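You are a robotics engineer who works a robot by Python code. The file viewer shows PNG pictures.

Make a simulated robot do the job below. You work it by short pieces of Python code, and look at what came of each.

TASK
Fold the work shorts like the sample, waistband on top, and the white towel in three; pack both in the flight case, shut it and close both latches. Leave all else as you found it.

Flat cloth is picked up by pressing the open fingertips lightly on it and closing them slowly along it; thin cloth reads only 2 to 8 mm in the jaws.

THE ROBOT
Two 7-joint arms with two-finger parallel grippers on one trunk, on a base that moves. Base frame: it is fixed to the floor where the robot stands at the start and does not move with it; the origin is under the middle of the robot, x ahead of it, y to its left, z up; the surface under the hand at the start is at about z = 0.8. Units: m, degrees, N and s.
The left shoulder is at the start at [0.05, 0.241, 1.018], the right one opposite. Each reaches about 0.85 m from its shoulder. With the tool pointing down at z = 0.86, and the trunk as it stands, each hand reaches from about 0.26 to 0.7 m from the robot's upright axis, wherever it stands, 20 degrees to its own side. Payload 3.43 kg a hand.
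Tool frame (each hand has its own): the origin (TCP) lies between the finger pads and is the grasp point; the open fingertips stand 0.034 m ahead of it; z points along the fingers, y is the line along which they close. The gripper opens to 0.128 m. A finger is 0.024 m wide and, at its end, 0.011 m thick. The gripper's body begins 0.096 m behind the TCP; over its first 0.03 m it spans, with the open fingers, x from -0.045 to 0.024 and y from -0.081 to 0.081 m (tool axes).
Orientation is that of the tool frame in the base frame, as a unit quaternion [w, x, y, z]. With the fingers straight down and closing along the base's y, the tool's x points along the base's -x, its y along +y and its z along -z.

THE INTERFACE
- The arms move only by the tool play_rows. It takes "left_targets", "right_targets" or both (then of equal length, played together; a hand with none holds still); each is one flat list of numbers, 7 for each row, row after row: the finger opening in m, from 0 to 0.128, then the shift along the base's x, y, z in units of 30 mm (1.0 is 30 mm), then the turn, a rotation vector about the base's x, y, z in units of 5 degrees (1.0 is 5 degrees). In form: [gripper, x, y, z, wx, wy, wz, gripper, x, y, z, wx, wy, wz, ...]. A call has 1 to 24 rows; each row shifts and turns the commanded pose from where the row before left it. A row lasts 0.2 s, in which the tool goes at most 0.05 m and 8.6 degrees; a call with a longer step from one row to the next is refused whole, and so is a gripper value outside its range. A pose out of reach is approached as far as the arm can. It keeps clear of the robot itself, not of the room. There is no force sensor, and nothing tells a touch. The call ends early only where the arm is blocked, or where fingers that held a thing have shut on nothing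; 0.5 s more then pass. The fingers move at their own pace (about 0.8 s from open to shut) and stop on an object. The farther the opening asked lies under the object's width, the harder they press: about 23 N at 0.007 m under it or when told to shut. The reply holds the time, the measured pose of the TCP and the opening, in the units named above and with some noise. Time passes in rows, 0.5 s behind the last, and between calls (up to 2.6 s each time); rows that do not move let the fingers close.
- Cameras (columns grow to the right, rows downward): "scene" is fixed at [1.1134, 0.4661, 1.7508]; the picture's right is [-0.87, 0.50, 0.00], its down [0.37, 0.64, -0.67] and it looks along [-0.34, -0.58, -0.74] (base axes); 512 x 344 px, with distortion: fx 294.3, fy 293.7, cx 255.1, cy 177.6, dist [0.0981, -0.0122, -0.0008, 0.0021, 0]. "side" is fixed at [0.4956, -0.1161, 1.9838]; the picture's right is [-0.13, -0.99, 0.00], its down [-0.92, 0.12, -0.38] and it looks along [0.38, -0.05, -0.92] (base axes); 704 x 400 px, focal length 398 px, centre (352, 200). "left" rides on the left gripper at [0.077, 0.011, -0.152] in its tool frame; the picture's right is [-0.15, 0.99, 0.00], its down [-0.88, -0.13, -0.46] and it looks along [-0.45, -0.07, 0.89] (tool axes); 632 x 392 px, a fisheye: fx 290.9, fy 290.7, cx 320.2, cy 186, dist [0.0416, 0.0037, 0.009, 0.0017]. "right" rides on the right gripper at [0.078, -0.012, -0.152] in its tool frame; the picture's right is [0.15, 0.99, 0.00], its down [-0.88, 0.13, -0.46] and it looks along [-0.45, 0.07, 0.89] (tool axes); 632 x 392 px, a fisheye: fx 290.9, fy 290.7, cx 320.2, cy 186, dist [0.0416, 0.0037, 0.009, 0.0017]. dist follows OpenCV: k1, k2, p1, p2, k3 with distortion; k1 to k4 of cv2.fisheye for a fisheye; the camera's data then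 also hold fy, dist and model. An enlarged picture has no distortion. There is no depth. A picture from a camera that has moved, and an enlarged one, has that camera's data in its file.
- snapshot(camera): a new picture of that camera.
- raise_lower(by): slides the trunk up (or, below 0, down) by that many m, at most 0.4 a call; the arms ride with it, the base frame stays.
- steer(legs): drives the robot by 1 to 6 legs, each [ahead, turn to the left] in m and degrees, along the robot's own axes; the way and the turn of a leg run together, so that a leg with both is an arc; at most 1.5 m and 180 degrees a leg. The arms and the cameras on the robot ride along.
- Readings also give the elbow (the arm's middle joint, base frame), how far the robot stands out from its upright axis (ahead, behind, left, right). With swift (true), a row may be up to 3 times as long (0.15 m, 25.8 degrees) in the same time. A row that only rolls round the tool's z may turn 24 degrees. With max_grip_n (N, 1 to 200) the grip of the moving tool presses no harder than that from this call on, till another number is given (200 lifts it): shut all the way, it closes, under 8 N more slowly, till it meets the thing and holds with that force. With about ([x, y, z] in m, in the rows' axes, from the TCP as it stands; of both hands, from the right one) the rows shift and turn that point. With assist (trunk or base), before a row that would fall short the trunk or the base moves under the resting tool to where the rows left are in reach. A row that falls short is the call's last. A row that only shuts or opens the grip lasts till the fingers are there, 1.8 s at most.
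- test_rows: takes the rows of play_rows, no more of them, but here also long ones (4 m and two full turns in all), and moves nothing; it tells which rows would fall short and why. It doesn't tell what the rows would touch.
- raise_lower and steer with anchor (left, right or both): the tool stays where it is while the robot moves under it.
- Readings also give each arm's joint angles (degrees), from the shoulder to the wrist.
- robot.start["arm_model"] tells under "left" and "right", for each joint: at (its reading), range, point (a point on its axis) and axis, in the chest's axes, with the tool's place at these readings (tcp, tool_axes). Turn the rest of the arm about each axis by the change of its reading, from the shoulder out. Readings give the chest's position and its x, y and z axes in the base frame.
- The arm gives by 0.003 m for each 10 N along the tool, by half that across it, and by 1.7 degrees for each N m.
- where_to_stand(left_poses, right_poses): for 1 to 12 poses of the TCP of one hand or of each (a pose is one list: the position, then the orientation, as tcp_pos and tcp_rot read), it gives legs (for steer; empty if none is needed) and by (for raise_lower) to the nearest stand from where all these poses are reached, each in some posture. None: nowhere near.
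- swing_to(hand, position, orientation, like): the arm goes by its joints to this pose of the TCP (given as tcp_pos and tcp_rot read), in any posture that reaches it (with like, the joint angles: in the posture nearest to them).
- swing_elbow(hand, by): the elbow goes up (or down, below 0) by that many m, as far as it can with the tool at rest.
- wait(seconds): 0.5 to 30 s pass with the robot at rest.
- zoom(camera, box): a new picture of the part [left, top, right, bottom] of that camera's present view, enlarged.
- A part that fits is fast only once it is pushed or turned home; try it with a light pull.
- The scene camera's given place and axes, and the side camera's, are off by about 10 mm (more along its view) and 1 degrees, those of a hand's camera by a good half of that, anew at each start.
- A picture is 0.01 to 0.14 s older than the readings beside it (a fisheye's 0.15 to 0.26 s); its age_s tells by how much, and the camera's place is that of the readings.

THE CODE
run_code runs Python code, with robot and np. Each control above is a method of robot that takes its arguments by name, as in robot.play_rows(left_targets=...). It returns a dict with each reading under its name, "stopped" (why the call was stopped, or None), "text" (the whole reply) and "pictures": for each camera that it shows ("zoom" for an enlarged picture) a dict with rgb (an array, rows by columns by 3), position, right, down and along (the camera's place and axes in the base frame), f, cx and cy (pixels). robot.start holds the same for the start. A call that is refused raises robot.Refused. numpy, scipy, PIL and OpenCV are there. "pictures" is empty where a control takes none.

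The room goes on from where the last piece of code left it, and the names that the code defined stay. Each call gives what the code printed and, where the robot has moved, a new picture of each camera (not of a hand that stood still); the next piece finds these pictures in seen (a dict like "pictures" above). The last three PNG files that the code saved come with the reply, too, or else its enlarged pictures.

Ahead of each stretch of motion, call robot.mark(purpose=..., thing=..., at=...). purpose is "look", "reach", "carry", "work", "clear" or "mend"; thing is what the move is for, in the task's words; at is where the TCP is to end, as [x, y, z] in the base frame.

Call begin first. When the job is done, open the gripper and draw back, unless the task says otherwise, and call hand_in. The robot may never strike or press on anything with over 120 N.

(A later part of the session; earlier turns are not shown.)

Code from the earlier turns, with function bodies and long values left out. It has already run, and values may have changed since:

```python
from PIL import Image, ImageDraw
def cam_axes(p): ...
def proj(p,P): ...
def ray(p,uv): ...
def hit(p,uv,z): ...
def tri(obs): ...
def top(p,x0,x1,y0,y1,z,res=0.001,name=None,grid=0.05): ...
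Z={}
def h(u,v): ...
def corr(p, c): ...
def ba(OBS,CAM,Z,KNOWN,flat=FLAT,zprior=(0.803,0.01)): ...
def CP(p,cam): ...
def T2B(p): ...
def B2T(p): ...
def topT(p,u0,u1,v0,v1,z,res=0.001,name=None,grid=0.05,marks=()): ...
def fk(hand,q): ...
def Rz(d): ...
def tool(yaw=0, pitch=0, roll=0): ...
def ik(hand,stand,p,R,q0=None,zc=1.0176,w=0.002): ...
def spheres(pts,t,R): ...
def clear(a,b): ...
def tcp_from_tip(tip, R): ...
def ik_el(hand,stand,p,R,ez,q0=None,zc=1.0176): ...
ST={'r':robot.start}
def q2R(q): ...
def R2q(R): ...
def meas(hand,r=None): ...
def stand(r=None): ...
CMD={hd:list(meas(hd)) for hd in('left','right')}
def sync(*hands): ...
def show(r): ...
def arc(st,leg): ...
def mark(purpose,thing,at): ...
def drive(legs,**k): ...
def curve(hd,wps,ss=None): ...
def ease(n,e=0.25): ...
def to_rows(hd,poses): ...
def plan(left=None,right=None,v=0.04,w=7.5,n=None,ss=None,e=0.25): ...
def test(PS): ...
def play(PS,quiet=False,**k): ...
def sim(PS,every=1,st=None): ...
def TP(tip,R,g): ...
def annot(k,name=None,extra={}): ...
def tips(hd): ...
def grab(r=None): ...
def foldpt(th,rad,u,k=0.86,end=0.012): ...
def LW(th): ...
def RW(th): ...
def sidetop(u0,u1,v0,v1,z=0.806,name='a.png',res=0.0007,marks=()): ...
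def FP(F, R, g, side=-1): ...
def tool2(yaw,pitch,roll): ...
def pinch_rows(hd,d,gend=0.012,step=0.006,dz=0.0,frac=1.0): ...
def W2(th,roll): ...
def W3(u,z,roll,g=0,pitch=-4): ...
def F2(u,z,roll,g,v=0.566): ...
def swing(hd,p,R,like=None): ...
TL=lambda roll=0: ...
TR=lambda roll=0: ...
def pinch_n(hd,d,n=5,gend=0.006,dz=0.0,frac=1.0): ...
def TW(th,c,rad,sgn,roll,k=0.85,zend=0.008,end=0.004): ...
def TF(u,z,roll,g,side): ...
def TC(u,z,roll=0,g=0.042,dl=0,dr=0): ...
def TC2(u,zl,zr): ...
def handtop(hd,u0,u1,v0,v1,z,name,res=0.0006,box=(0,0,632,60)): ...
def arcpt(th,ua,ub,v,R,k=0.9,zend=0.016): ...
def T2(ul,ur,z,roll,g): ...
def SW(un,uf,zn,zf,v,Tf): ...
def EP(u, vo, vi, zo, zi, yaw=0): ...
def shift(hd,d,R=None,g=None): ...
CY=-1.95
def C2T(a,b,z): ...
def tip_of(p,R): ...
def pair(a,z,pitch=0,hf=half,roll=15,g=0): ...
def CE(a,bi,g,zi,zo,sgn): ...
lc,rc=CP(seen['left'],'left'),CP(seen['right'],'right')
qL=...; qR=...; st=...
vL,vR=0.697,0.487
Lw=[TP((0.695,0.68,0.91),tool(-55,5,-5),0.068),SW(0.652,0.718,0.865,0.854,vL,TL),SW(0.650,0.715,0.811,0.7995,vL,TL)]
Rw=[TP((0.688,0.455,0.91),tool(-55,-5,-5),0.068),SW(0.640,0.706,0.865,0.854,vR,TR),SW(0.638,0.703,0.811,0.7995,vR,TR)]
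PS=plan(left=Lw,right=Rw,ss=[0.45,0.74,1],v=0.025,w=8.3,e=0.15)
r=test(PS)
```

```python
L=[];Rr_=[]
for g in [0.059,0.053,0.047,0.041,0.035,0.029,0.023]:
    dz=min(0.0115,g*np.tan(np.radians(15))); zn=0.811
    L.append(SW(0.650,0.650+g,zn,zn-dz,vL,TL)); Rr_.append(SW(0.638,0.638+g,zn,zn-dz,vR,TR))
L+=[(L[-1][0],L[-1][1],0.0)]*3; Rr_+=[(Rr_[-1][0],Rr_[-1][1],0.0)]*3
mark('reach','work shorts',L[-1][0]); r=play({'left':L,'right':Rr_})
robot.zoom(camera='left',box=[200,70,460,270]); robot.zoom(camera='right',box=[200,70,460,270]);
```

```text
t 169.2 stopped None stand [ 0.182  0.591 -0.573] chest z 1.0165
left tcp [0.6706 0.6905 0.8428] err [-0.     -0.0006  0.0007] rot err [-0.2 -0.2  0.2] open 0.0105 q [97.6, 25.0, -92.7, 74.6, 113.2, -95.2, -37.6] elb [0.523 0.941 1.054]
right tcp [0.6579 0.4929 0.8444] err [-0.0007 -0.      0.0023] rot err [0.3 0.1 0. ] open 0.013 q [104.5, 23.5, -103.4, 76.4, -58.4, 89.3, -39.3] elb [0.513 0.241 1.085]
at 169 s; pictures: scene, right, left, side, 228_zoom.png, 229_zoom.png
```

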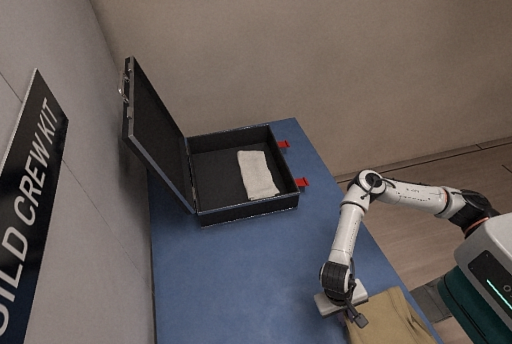

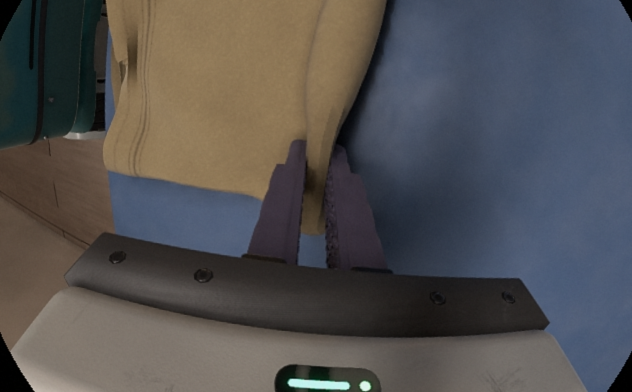

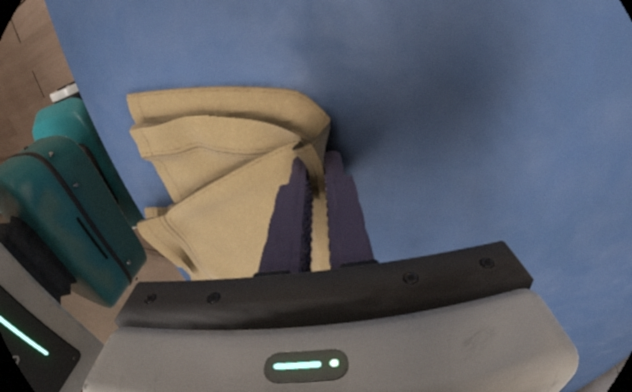

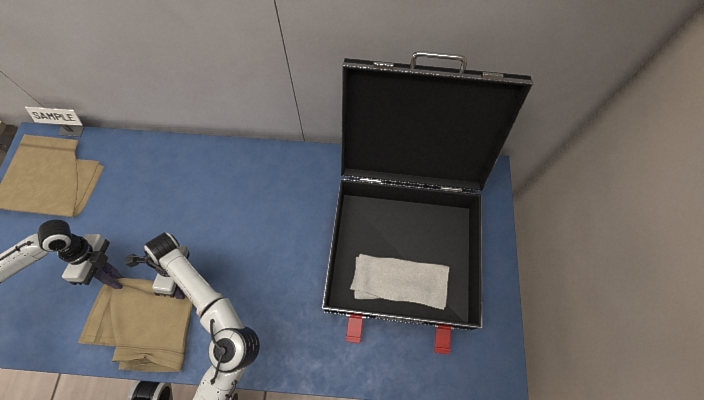

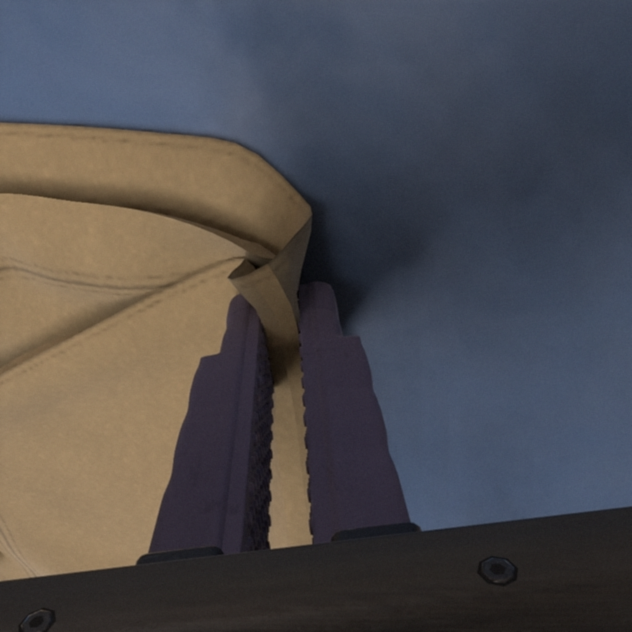

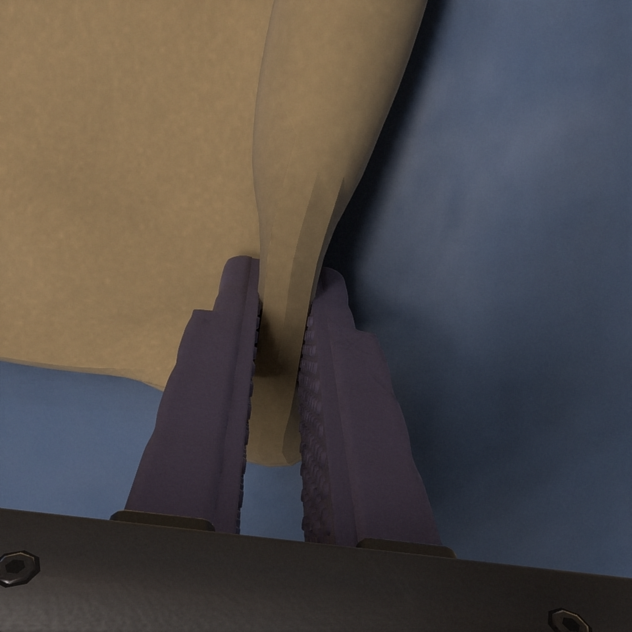

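```python
tl,tr=tip_of(*CMD['left'][:2]),tip_of(*CMD['right'][:2]); print(tl,tr)
def SP(u,z,roll,vc=None,skew=0.012,hv=None):
    vc=(vL+vR)/2 if vc is None else vc; hv=(vL-vR)/2-0.001 if hv is None else hv
    return TP((u+skew/2,vc+hv,z),TL(roll),0),TP((u-skew/2,vc-hv,z),TR(roll),0)
W=[SP(0.652,0.83,-15),SP(0.64,0.88,-13),SP(0.625,0.93,-9)]
PS=plan(left=[w[0] for w in W],right=[w[1] for w in W],v=0.02)
mark('carry','work shorts',PS['left'][-1][0]); play(PS)
robot.zoom(camera='left',box=[160,50,440,270]); robot.zoom(camera='side',box=[60,240,230,380]); robot.zoom(camera='scene',box=[310,270,440,344]);
```

```text
[0.6619 0.6864 0.8095] [0.6499 0.4976 0.8095]
t 171.3 stopped None stand [ 0.182  0.591 -0.573] chest z 1.0157
left tcp [0.6366 0.6894 0.9648] err [ 0.0001 -0.0005 -0.0001] rot err [ 0.   0.2 -0.1] open 0.01 q [111.2, 27.7, -88.4, 81.9, 119.5, -101.8, -29.6] elb [0.501 0.955 1.119]
right tcp [0.6244 0.4938 0.9642] err [-0.0001 -0.0004 -0.0007] rot err [-0.1  0.1 -0. ] open 0.0123 q [118.1, 26.8, -98.1, 83.9, -53.6, 95.7, -31.6] elb [0.482 0.225 1.148]
at 171 s; pictures: scene, right, left, side, 232_zoom.png, 233_zoom.png, 234_zoom.png
```

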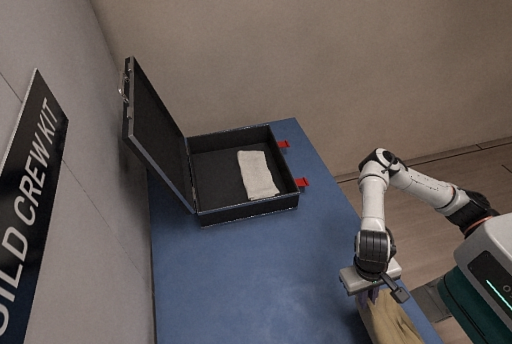

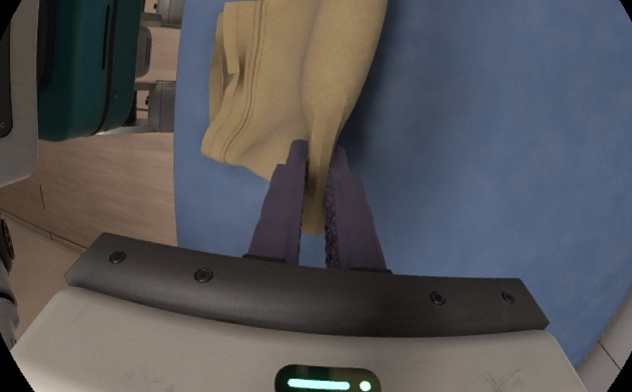

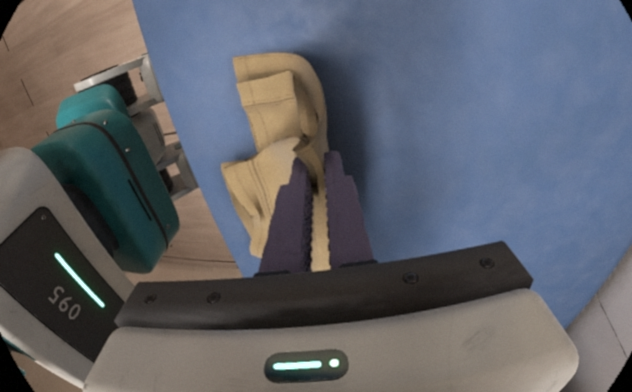

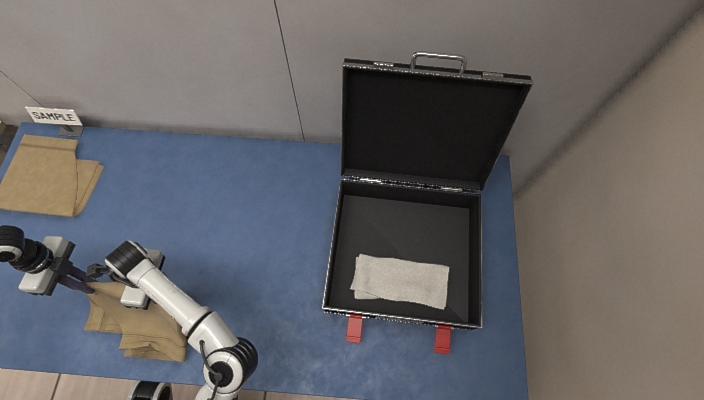

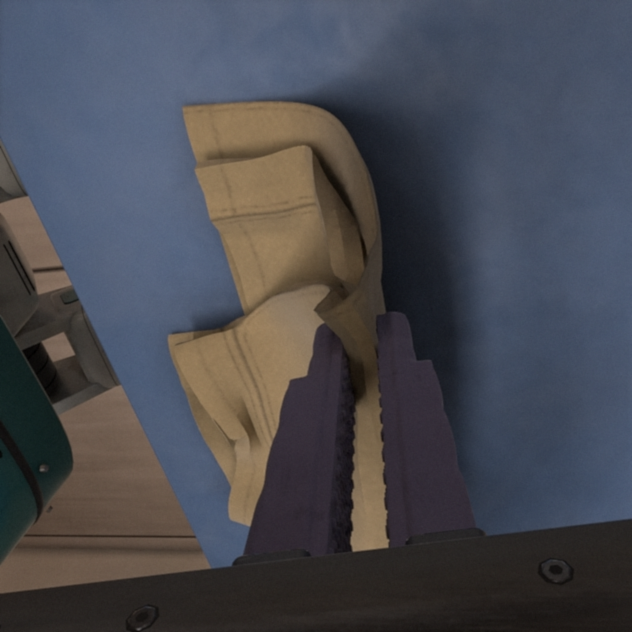

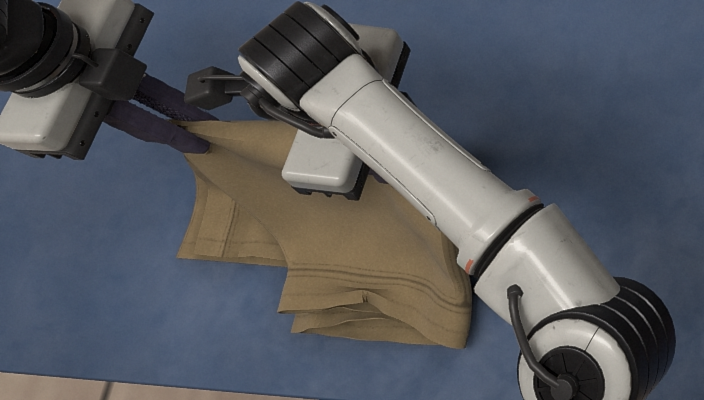

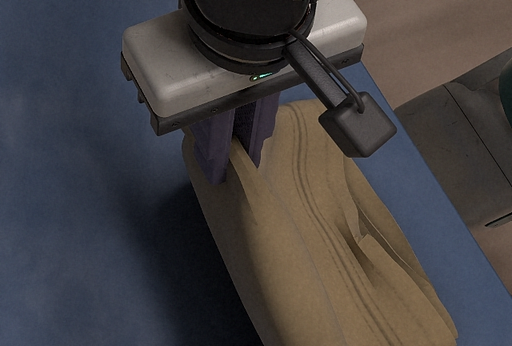

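```python
W=[SP(0.615,0.97,-4),SP(0.612,1.005,2)]
PS=plan(left=[w[0] for w in W],right=[w[1] for w in W],v=0.022)
r=test(PS)
mark('carry','work shorts',PS['left'][-1][0]+[0,0,0.19]); r=play(PS,quiet=True)
r=robot.raise_lower(by=0.19); ST['r']=r; sync(); show(r); print(r['stands out'],r['trunk travel left (down, up)'])
robot.zoom(camera='scene',box=[330,200,512,344]); robot.zoom(camera='side',box=[0,220,220,400]);
```

```text
5 rows: every row is in reach
t 175.8 stopped None stand [ 0.183  0.591 -0.573] chest z 1.2064
left tcp [0.6172 0.6891 1.229 ] err [0. 0. 0.] rot err [0. 0. 0.] open 0.01 q [120.3, 29.8, -84.3, 87.8, 118.9, -102.6, -24.7] elb [0.476 0.966 1.349]
right tcp [0.6055 0.4939 1.2293] err [0. 0. 0.] rot err [0. 0. 0.] open 0.0123 q [128.0, 29.2, -94.3, 89.2, -54.4, 96.4, -27.1] elb [0.451 0.214 1.378]
[0.5, 0.28, 0.44, 0.44] [-0.377, 0.024]
at 176 s; pictures: scene, right, left, side, 239_zoom.png, 240_zoom.png
```

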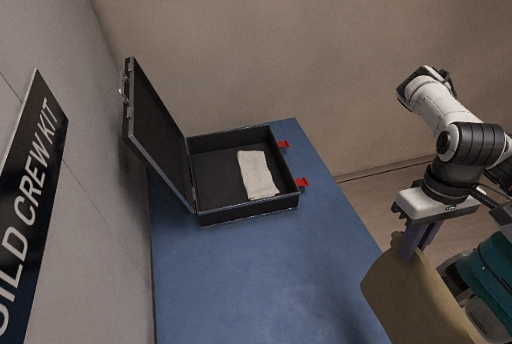

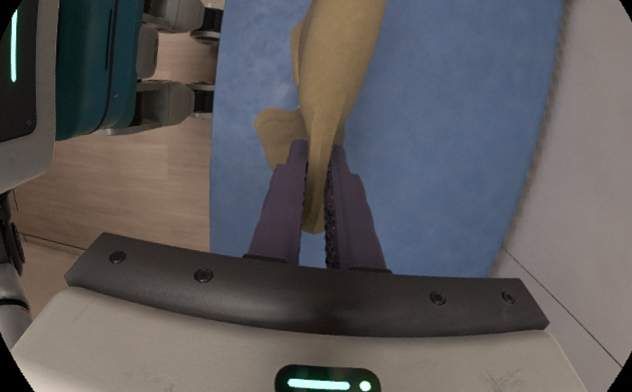

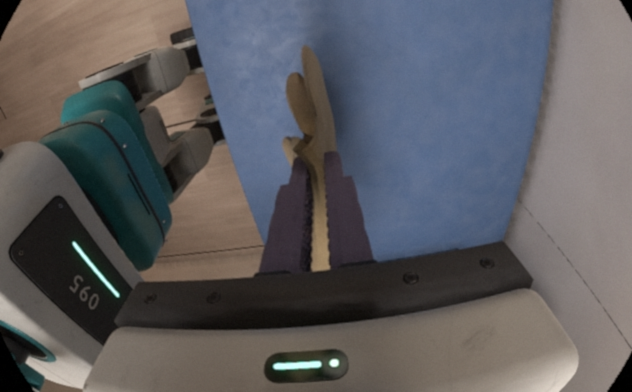

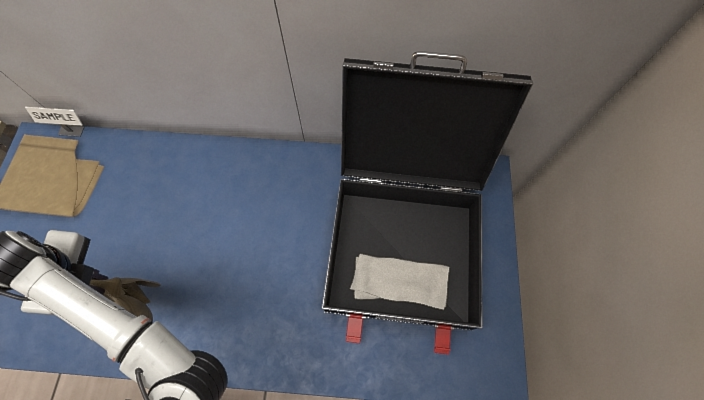

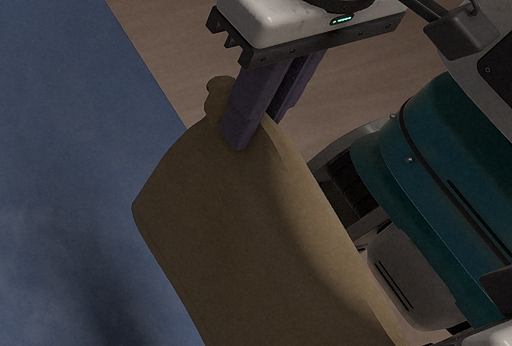

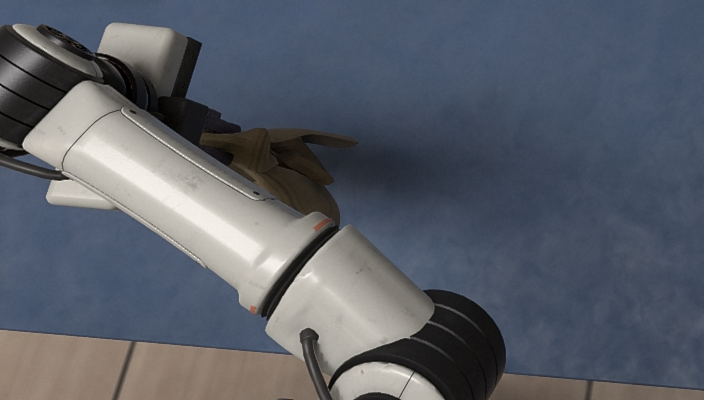

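```python
Z['l15']=robot.zoom(camera='left',box=[50,10,250,230])['pictures']['zoom']
Z['r15']=robot.zoom(camera='right',box=[60,0,260,160])['pictures']['zoom']
Z['c15']=robot.zoom(camera='scene',box=[420,235,512,344])['pictures']['zoom']
```

```text
at 177 s; pictures: 242_zoom.png, 243_zoom.png, 244_zoom.png
```

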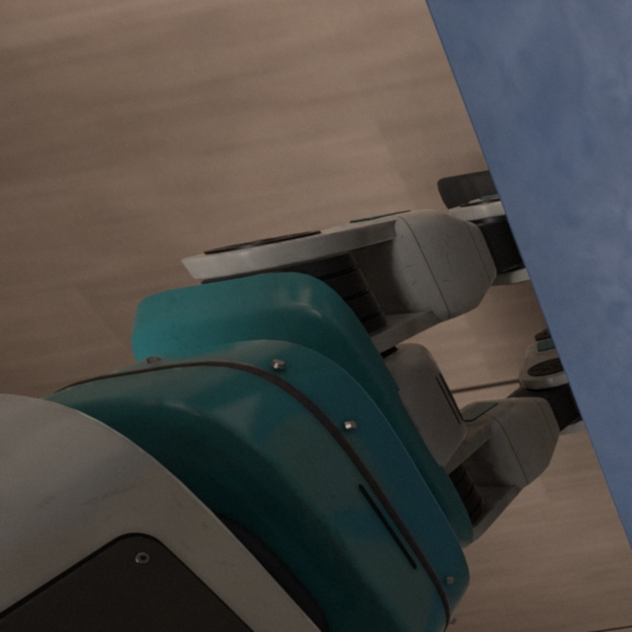

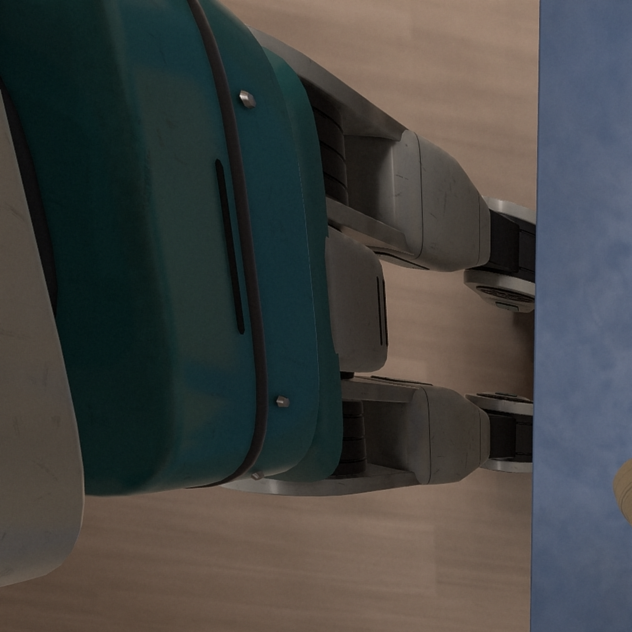

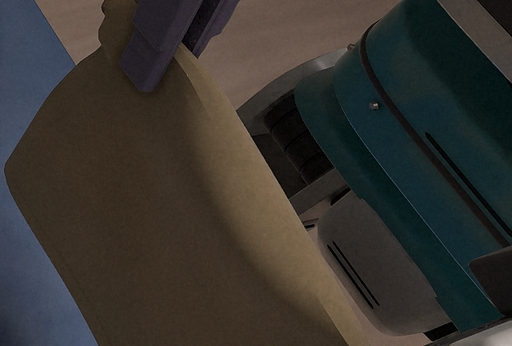

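```python
l15,r15,c15=CP(Z['l15'],'left'),CP(Z['r15'],'right'),CP(Z['c15'],'scene')
st=stand()
def rob(X): return (Rz(-st[2])@(B2T(X)-[st[0],st[1],0])).round(3)
for n,ob in [('slotL',[(l15,(441,376)),(r15,(383,277)),(c15,(378,305))]),('slotR',[(l15,(462,421)),(r15,(386,345)),(c15,(334,243))]),('thighL',[(l15,(449,312)),(r15,(421,252))]),('thighL outer',[(l15,(410,215)),(r15,(418,136))]),('screw',[(l15,(350,425)),(r15,(247,99))]),('knee',[(l15,(497,276)),(r15,(489,258))])]:
    X,e=tri(ob); print(n,rob(X),e)
```

```text
slotL [0.068 0.031 0.757] [array([-1.7,  0.1]), array([ 0.4, -1.3]), array([-2.6, -1.1])]
slotR [ 0.063 -0.029  0.749] [array([-1. ,  0.3]), array([-0.7, -1.9]), array([-3., -1.])]
thighL [0.047 0.076 0.636] [array([-0.7,  0.1]), array([0.9, 0.3])]
thighL outer [0.048 0.188 0.63 ] [array([-3.1,  0.2]), array([3.4, 1.6])]
screw [0.135 0.077 1.004] [array([-0.5,  0.1]), array([0.8, 0.4])]
knee [0.09  0.098 0.55 ] [array([-0.2,  0. ]), array([0.3, 0.1])]
at 177 s; pictures: none, as the robot has not moved
```

```python
st=stand(); l1=(-0.04,90.0-st[2]); s1=arc(st,l1); l2=(-(s1[1]+0.085),0); s2=arc(s1,l2); print(s1,s2)
mark('carry','work shorts',(0.70,-0.02,1.229))
r=drive([l1,l2,(0,-92.0)])
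```

```text
[ 0.157   0.5655 90.    ] [ 0.157 -0.085 90.   ]
t 188.7 stopped None stand [ 0.156 -0.074 -2.207] chest z 1.2065
left tcp [0.5924 0.0122 1.2296] err [0. 0. 0.] rot err [0. 0. 0.] open 0.0097 q [120.2, 29.9, -84.1, 88.0, 118.7, -102.6, -24.5] elb [0.46  0.293 1.349]
right tcp [ 0.5756 -0.1826  1.2296] err [0. 0. 0.] rot err [0. 0. 0.] open 0.012 q [128.0, 29.3, -94.1, 89.4, -54.6, 96.3, -27.1] elb [ 0.412 -0.46   1.378]
at 189 s; pictures: scene, right, left, side
```

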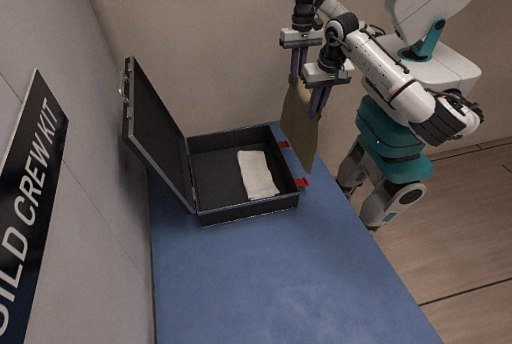

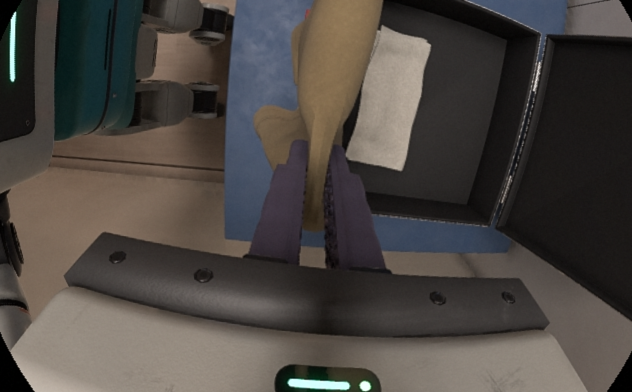

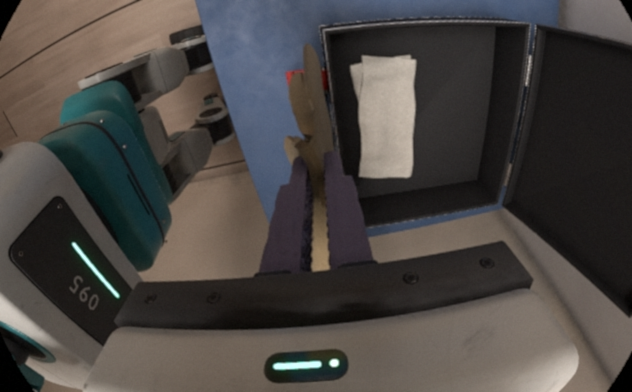

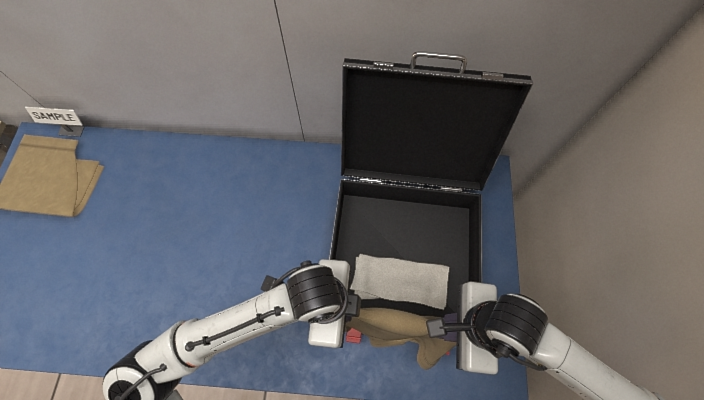

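```python
Z['c16']=robot.zoom(camera='scene',box=[255,65,365,185])['pictures']['zoom']
Z['s16']=robot.zoom(camera='side',box=[325,290,485,390])['pictures']['zoom']
Z['r16']=robot.zoom(camera='right',box=[230,0,410,240])['pictures']['zoom']
```

```text
at 191 s; pictures: 247_zoom.png, 248_zoom.png, 249_zoom.png
```

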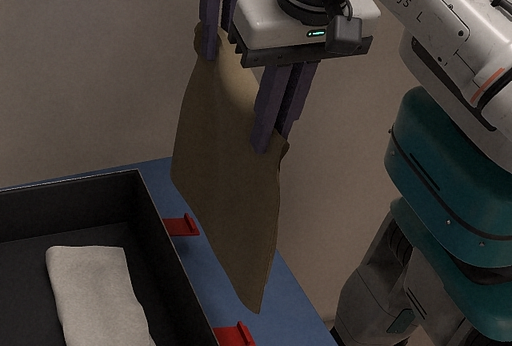

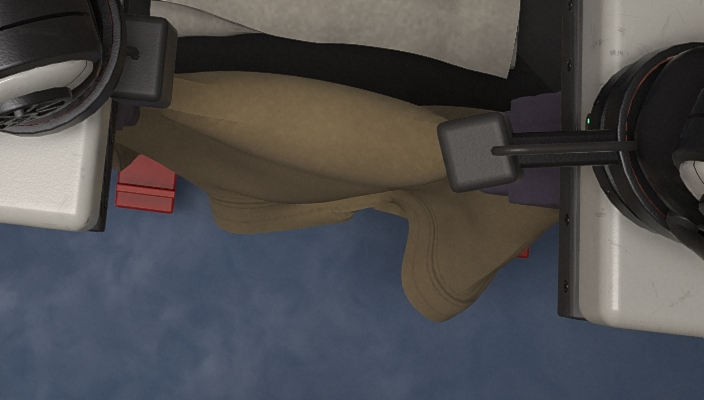

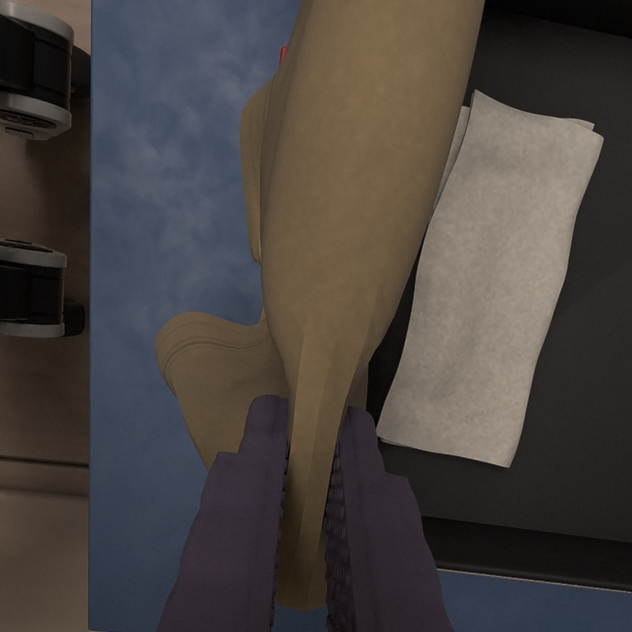

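```python
c16,s16,r16=CP(Z['c16'],'scene'),CP(Z['s16'],'side'),CP(Z['r16'],'right')
def hit_u(p,uv,u):
    o=B2T(p['position']); d=B2T(ray(p,uv)); return o+d*(u-o[0])/d[0]
print(hit_u(c16,(256,313),0.595),hit_u(c16,(172,180),0.59))
X,e=tri([(s16,(440,321)),(r16,(158,345))]); print(B2T(X),e)
X,e=tri([(s16,(225,232)),(r16,(243,110))]); print(B2T(X),e)
X,e=tri([(c16,(256,313)),(CP(seen['left'],'left'),(306,45))]); print(B2T(X),e)
print(tip_of(*CMD['left'][:2]),tip_of(*CMD['right'][:2]))
```

```text
[0.595  0.0579 0.9761] [ 0.59   -0.2592  0.9418]
[ 0.5023 -0.1799  1.0185] [array([-1. , -0.4]), array([-0.3,  1. ])]
[ 0.5381 -0.0587  0.9962] [array([0.9, 2.9]), array([ 3.1, -1. ])]
[0.5994 0.0683 0.9874] [array([1.4, 0.4]), array([1.3, 0.6])]
[0.5934 0.0074 1.196 ] [ 0.5769 -0.1779  1.196 ]
at 191 s; pictures: none, as the robot has not moved
```

```python
mark('carry','work shorts',(0.707,0.008,1.229))
r=drive([(0.115,0)])
hv=(vL-vR)/2-0.001
def SC(u,z,roll,b=-0.012,skew=0.011,g=0):
    a=u-0.622
    return TP(C2T(a+skew/2,b+hv,z),tool(-90+CY,8,roll),g),TP(C2T(a-skew/2,b-hv,z),tool(-90+CY,-8,roll),g)
W=[SC(0.735,1.14,2,-0.002),SC(0.748,1.055,0),SC(0.778,1.012,-2),SC(0.826,0.966,0),SC(0.876,0.912,3),SC(0.91,0.863,6),SC(0.921,0.832,7)]
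PS=plan(left=[w[0] for w in W],right=[w[1] for w in W],v=0.026); sim(PS,4); r=test(PS)
```

```text
t 192.4 stopped None stand [ 0.265 -0.078 -2.22 ] chest z 1.2065
left tcp [0.7019 0.0076 1.2297] err [0. 0. 0.] rot err [0. 0. 0.] open 0.0097 q [120.2, 29.9, -84.1, 88.0, 118.7, -102.7, -24.5] elb [0.569 0.289 1.349]
right tcp [ 0.6852 -0.1873  1.2297] err [0. 0. 0.] rot err [0. 0. 0.] open 0.012 q [128.0, 29.3, -94.1, 89.4, -54.6, 96.3, -27.1] elb [ 0.522 -0.464  1.378]
0 err 0.0 0.0 clear 0.088 [ 120.   29.  -84.   87.  118. -102.  -25.] [127.  30. -95.  89. -55.  96. -28.]
4 err 0.0 0.0 clear 0.088 [115.  22. -87.  82. 114. -97. -27.] [123.  35. -98.  89. -60.  94. -34.]
8 err 0.0 0.0 clear 0.088 [107.  21. -92.  83. 108. -89. -27.] [ 114.   37. -102.   93.  -66.   85.  -36.]
12 err 0.0 0.0 clear 0.088 [ 99.  15. -96.  68. 104. -84. -38.] [ 105.   31. -105.   78.  -70.   80.  -45.]
16 err 0.0 0.0 clear 0.088 [ 91.   7. -98.  47. 100. -77. -51.] [  96.   23. -107.   61.  -73.   73.  -55.]
20 err 0.0 0.0 clear 0.088 [ 83.  -4. -99.  24.  99. -71. -63.] [  88.   16. -107.   46.  -75.   66.  -63.]
22 err 0.0 0.0 clear 0.088 [ 80. -10. -98.  10. 100. -70. -71.] [  85.   14. -107.   42.  -75.   65.  -65.]
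23 rows: every row is in reach
at 194 s; pictures: scene, right, left, side
```

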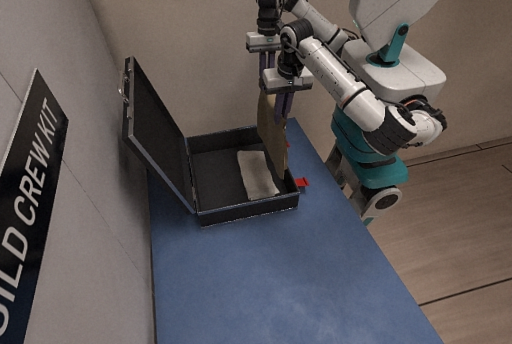

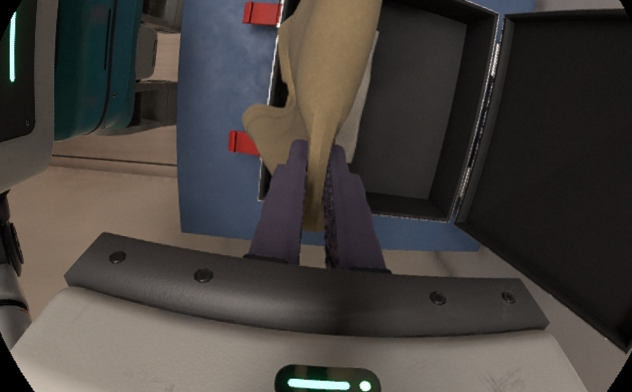

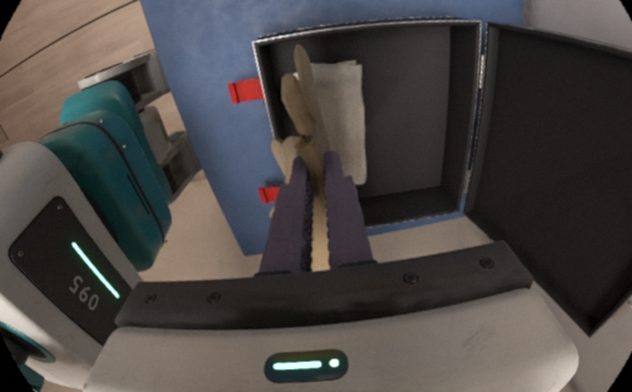

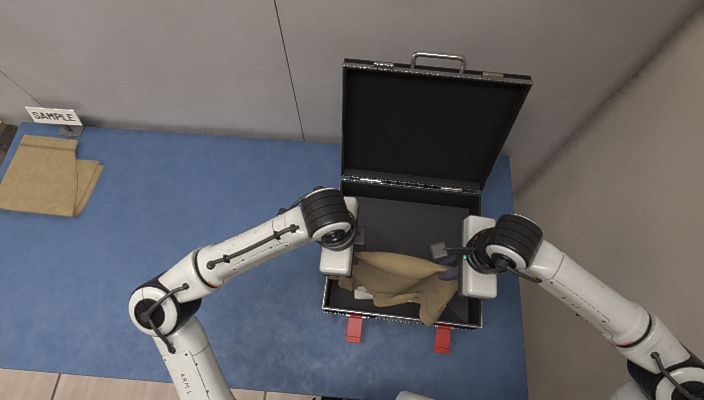

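```python
W=[SC(0.735,1.14,2,-0.002),SC(0.748,1.055,0),SC(0.778,1.012,-2),SC(0.815,0.977,0)]
PS=plan(left=[w[0] for w in W],right=[w[1] for w in W],v=0.026)
mark('carry','work shorts',PS['left'][-1][0]); play(PS)
robot.zoom(camera='scene',box=[200,110,320,215]); robot.zoom(camera='side',box=[310,220,490,335]); robot.zoom(camera='left',box=[150,20,430,260]);
```

```text
t 197.0 stopped None stand [ 0.265 -0.078 -2.22 ] chest z 1.2063
left tcp [ 0.8235 -0.0529  1.0124] err [0.0002 0.0002 0.0001] rot err [ 0.  -0.2 -0.2] open 0.0097 q [97.7, 14.8, -95.7, 66.4, 103.2, -83.2, -39.0] elb [0.629 0.209 1.245]
right tcp [ 0.8058 -0.2478  1.012 ] err [ 0.0002  0.0002 -0.0003] rot err [-0.1 -0.2  0.2] open 0.012 q [103.5, 30.1, -104.5, 77.3, -71.3, 79.6, -46.1] elb [ 0.572 -0.47   1.266]
at 197 s; pictures: scene, right, left, side, 254_zoom.png, 255_zoom.png, 256_zoom.png
```

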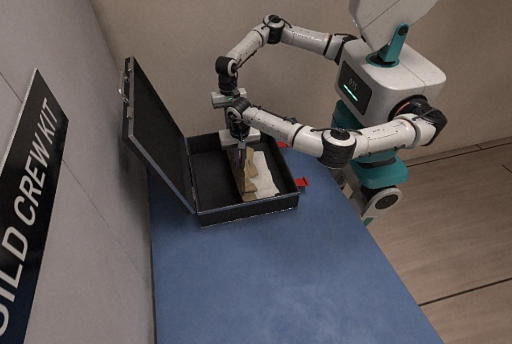

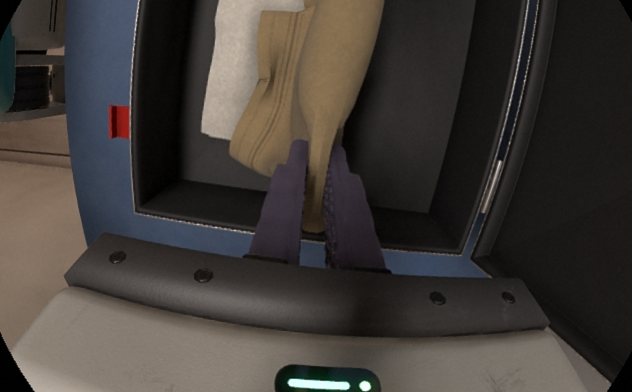

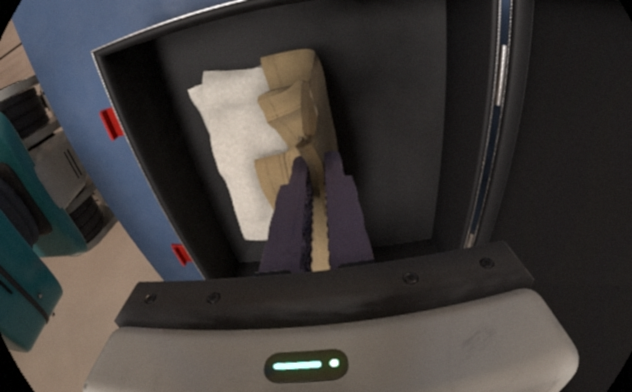

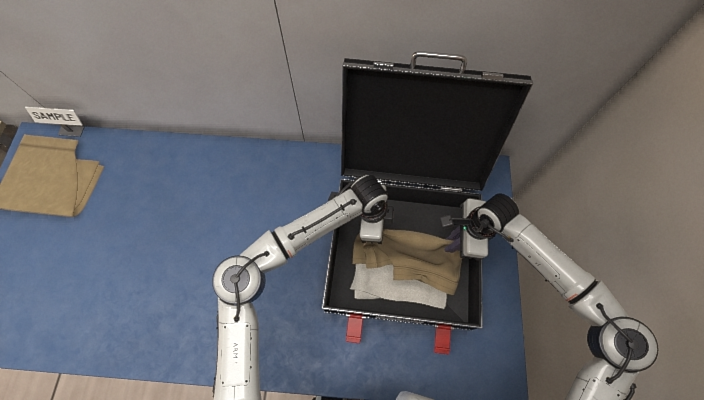

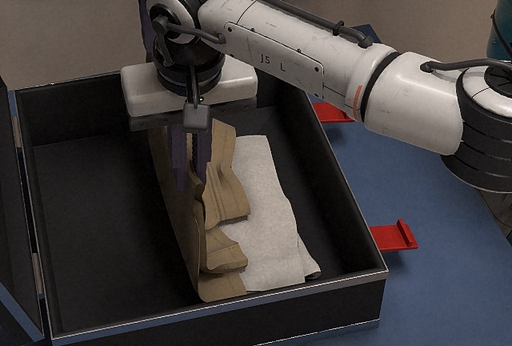

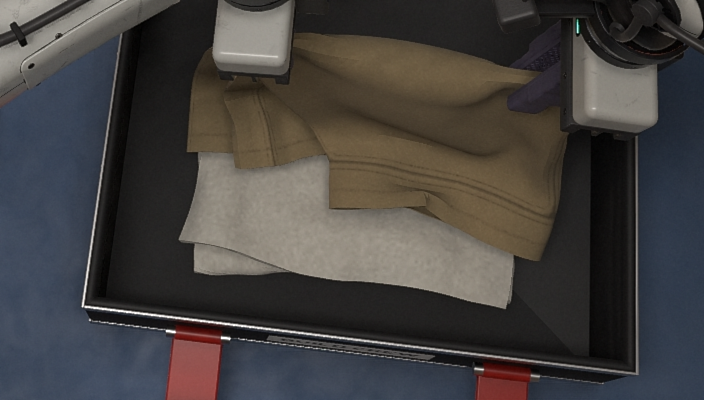

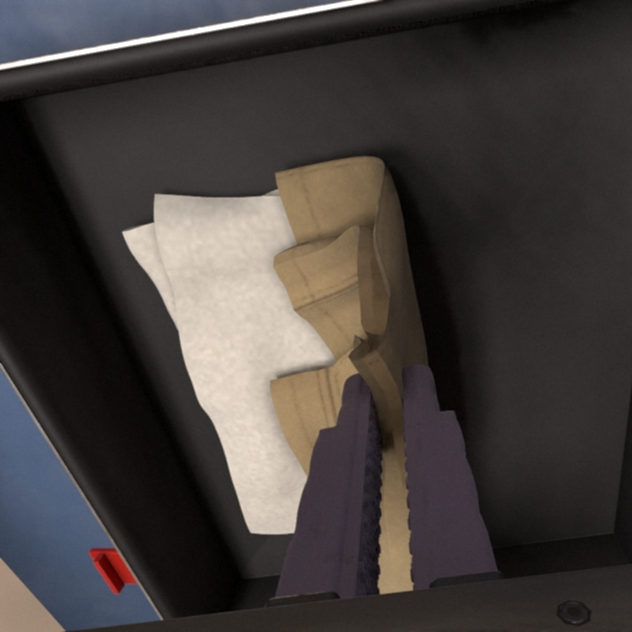

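```python
W=[SC(0.85,0.943,2),SC(0.882,0.907,5),SC(0.91,0.863,8),SC(0.921,0.834,10)]
PS=plan(left=[w[0] for w in W],right=[w[1] for w in W],v=0.022); r=test(PS)
if 'every row' in r['text']:
    mark('carry','work shorts',PS['left'][-1][0]); play(PS)
    robot.zoom(camera='scene',box=[180,110,320,225]); robot.zoom(camera='side',box=[310,180,490,335]); robot.zoom(camera='left',box=[110,20,450,280]);
```

```text
10 rows: every row is in reach
t 199.6 stopped None stand [ 0.265 -0.078 -2.22 ] chest z 1.2063
left tcp [ 0.9243 -0.0564  0.8694] err [ 0.0011 -0.0001  0.0006] rot err [ 0.2 -0.  -0.1] open 0.0095 q [81.1, -0.8, -96.5, 30.4, 92.5, -66.6, -59.3] elb [0.629 0.124 1.156]
right tcp [ 0.9067 -0.2516  0.8695] err [0.0012 0.     0.0007] rot err [ 0.  -0.3 -0. ] open 0.0118 q [85.8, 17.9, -106.1, 50.4, -80.1, 61.1, -59.8] elb [ 0.603 -0.409  1.179]
at 200 s; pictures: scene, right, left, side, 260_zoom.png, 261_zoom.png, 262_zoom.png
```

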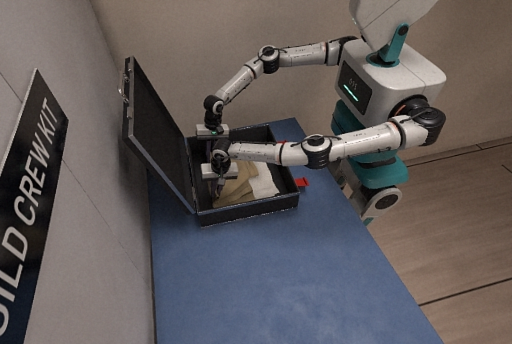

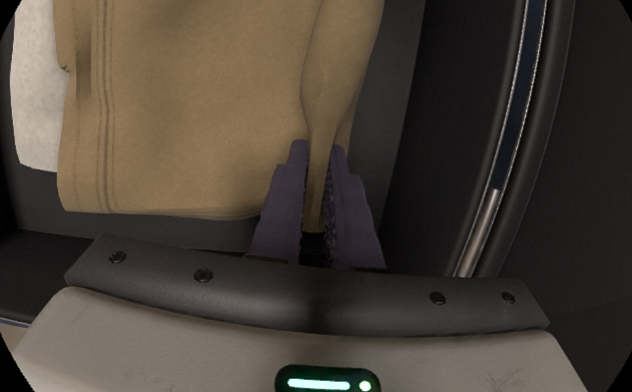

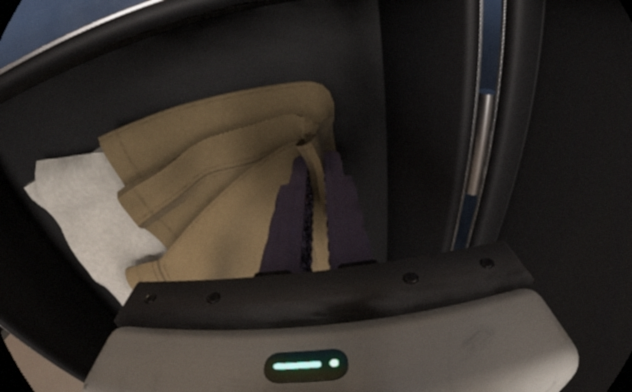

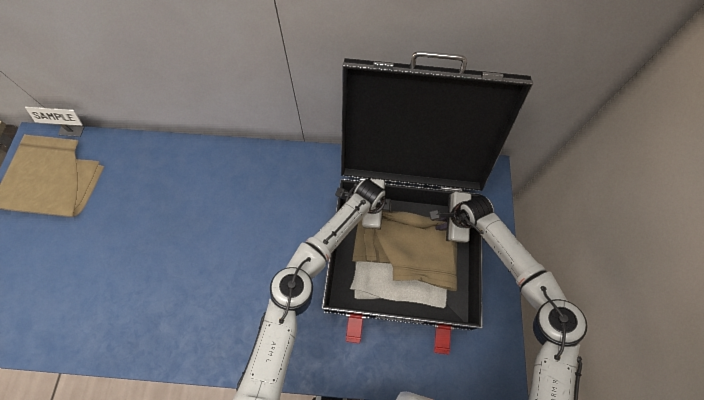

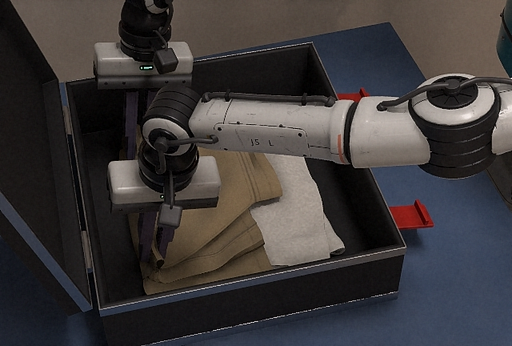

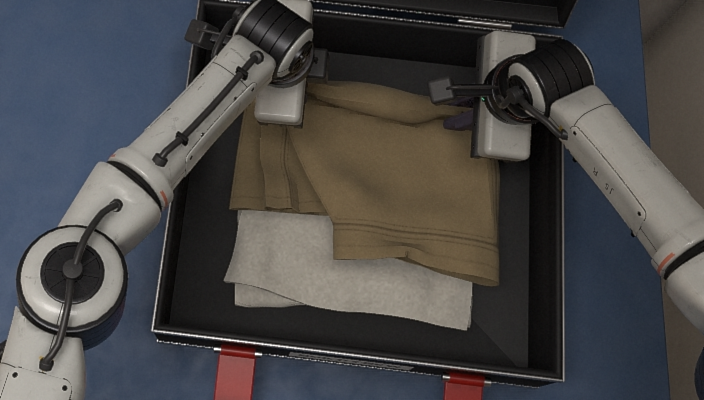

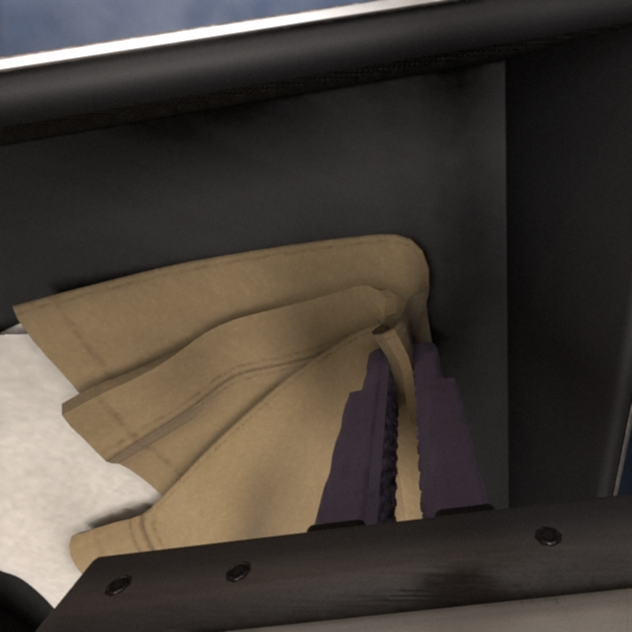

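```python
def SR(un,z,roll,g):
    return SC(un+g/2*np.cos(np.radians(roll)),z+g/2*np.sin(np.radians(roll)),roll,g=g)
W=[SR(0.916,0.831,11,0.02),SR(0.915,0.831,12,0.03),SR(0.914,0.831,13,0.042),SR(0.914,0.832,13,0.042),SR(0.913,0.845,13,0.042),SR(0.91,0.868,13,0.042),SR(0.903,0.897,13,0.042),SR(0.89,0.925,13,0.042),SR(0.875,0.945,13,0.042)]
PS={'left':[w[0] for w in W],'right':[w[1] for w in W]}; r=test(PS)
if 'every row' in r['text']:
    mark('clear','work shorts',PS['left'][-1][0]); play(PS)
    robot.zoom(camera='scene',box=[180,110,320,225]); robot.zoom(camera='side',box=[310,180,490,335]); robot.zoom(camera='left',box=[130,40,430,280]);
```

```text
9 rows: every row is in reach
t 202.1 stopped None stand [ 0.266 -0.078 -2.22 ] chest z 1.2062
left tcp [ 0.8962 -0.055   0.9844] err [0.0004 0.0003 0.0002] rot err [-0.2 -0.1  0.1] open 0.0418 q [95.8, 11.7, -100.2, 59.2, 95.4, -70.4, -43.1] elb [0.632 0.192 1.234]
right tcp [ 0.8786 -0.2515  0.9837] err [ 0.0004 -0.0007 -0.0005] rot err [-0.2 -0.   0.1] open 0.042 q [100.2, 26.9, -107.0, 70.7, -80.0, 66.7, -49.0] elb [ 0.583 -0.455  1.251]
at 202 s; pictures: scene, right, left, side, 266_zoom.png, 267_zoom.png, 268_zoom.png
```

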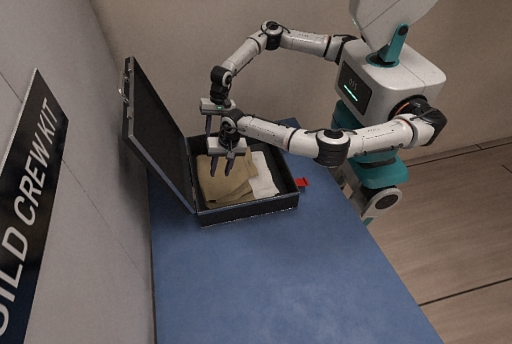

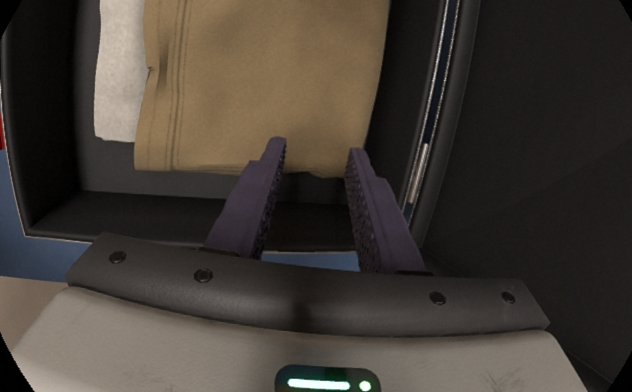

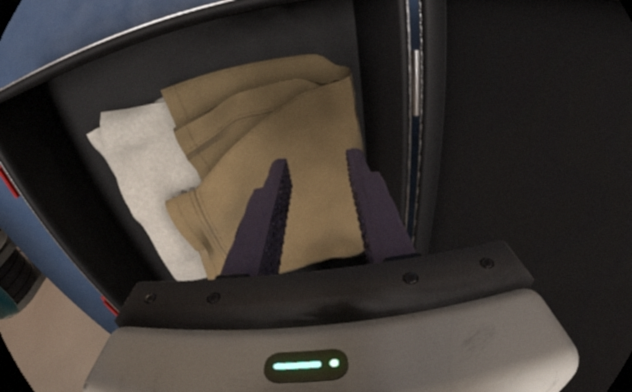

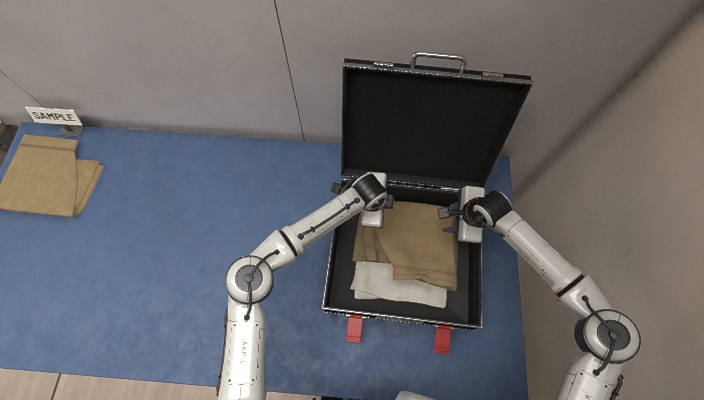

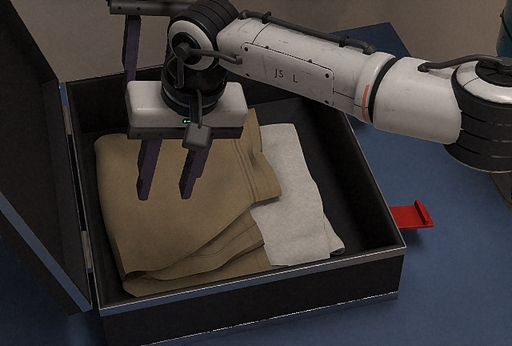

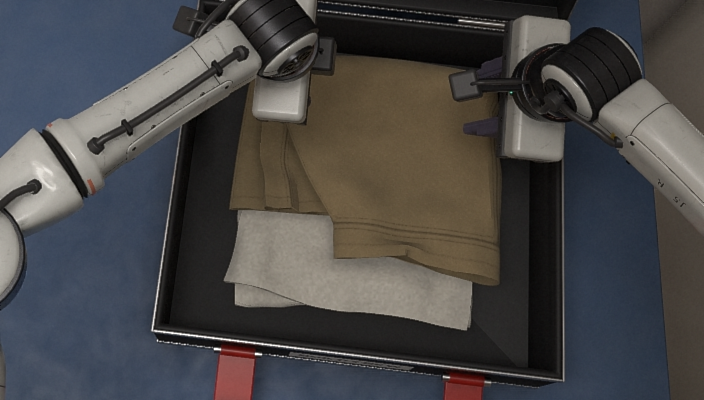

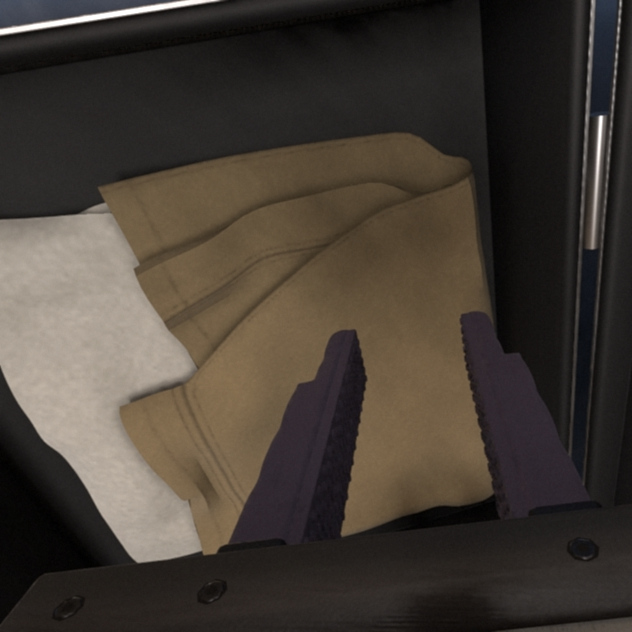

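```python
p=sidetop(0.62,1.02,-0.36,0.09,0.835,'a.png',0.0005)
Z['l17']=robot.zoom(camera='left',box=[150,45,360,235])['pictures']['zoom']; Image.fromarray(Z['l17']['rgb']).resize((1000,1000),Image.BICUBIC).save('b.png')
Z['c17']=robot.zoom(camera='scene',box=[200,165,280,215])['pictures']['zoom']; Image.fromarray(Z['c17']['rgb']).resize((1024,692),Image.BICUBIC).save('c.png')
```

```text
at 202 s; pictures: a.png, b.png, c.png
```

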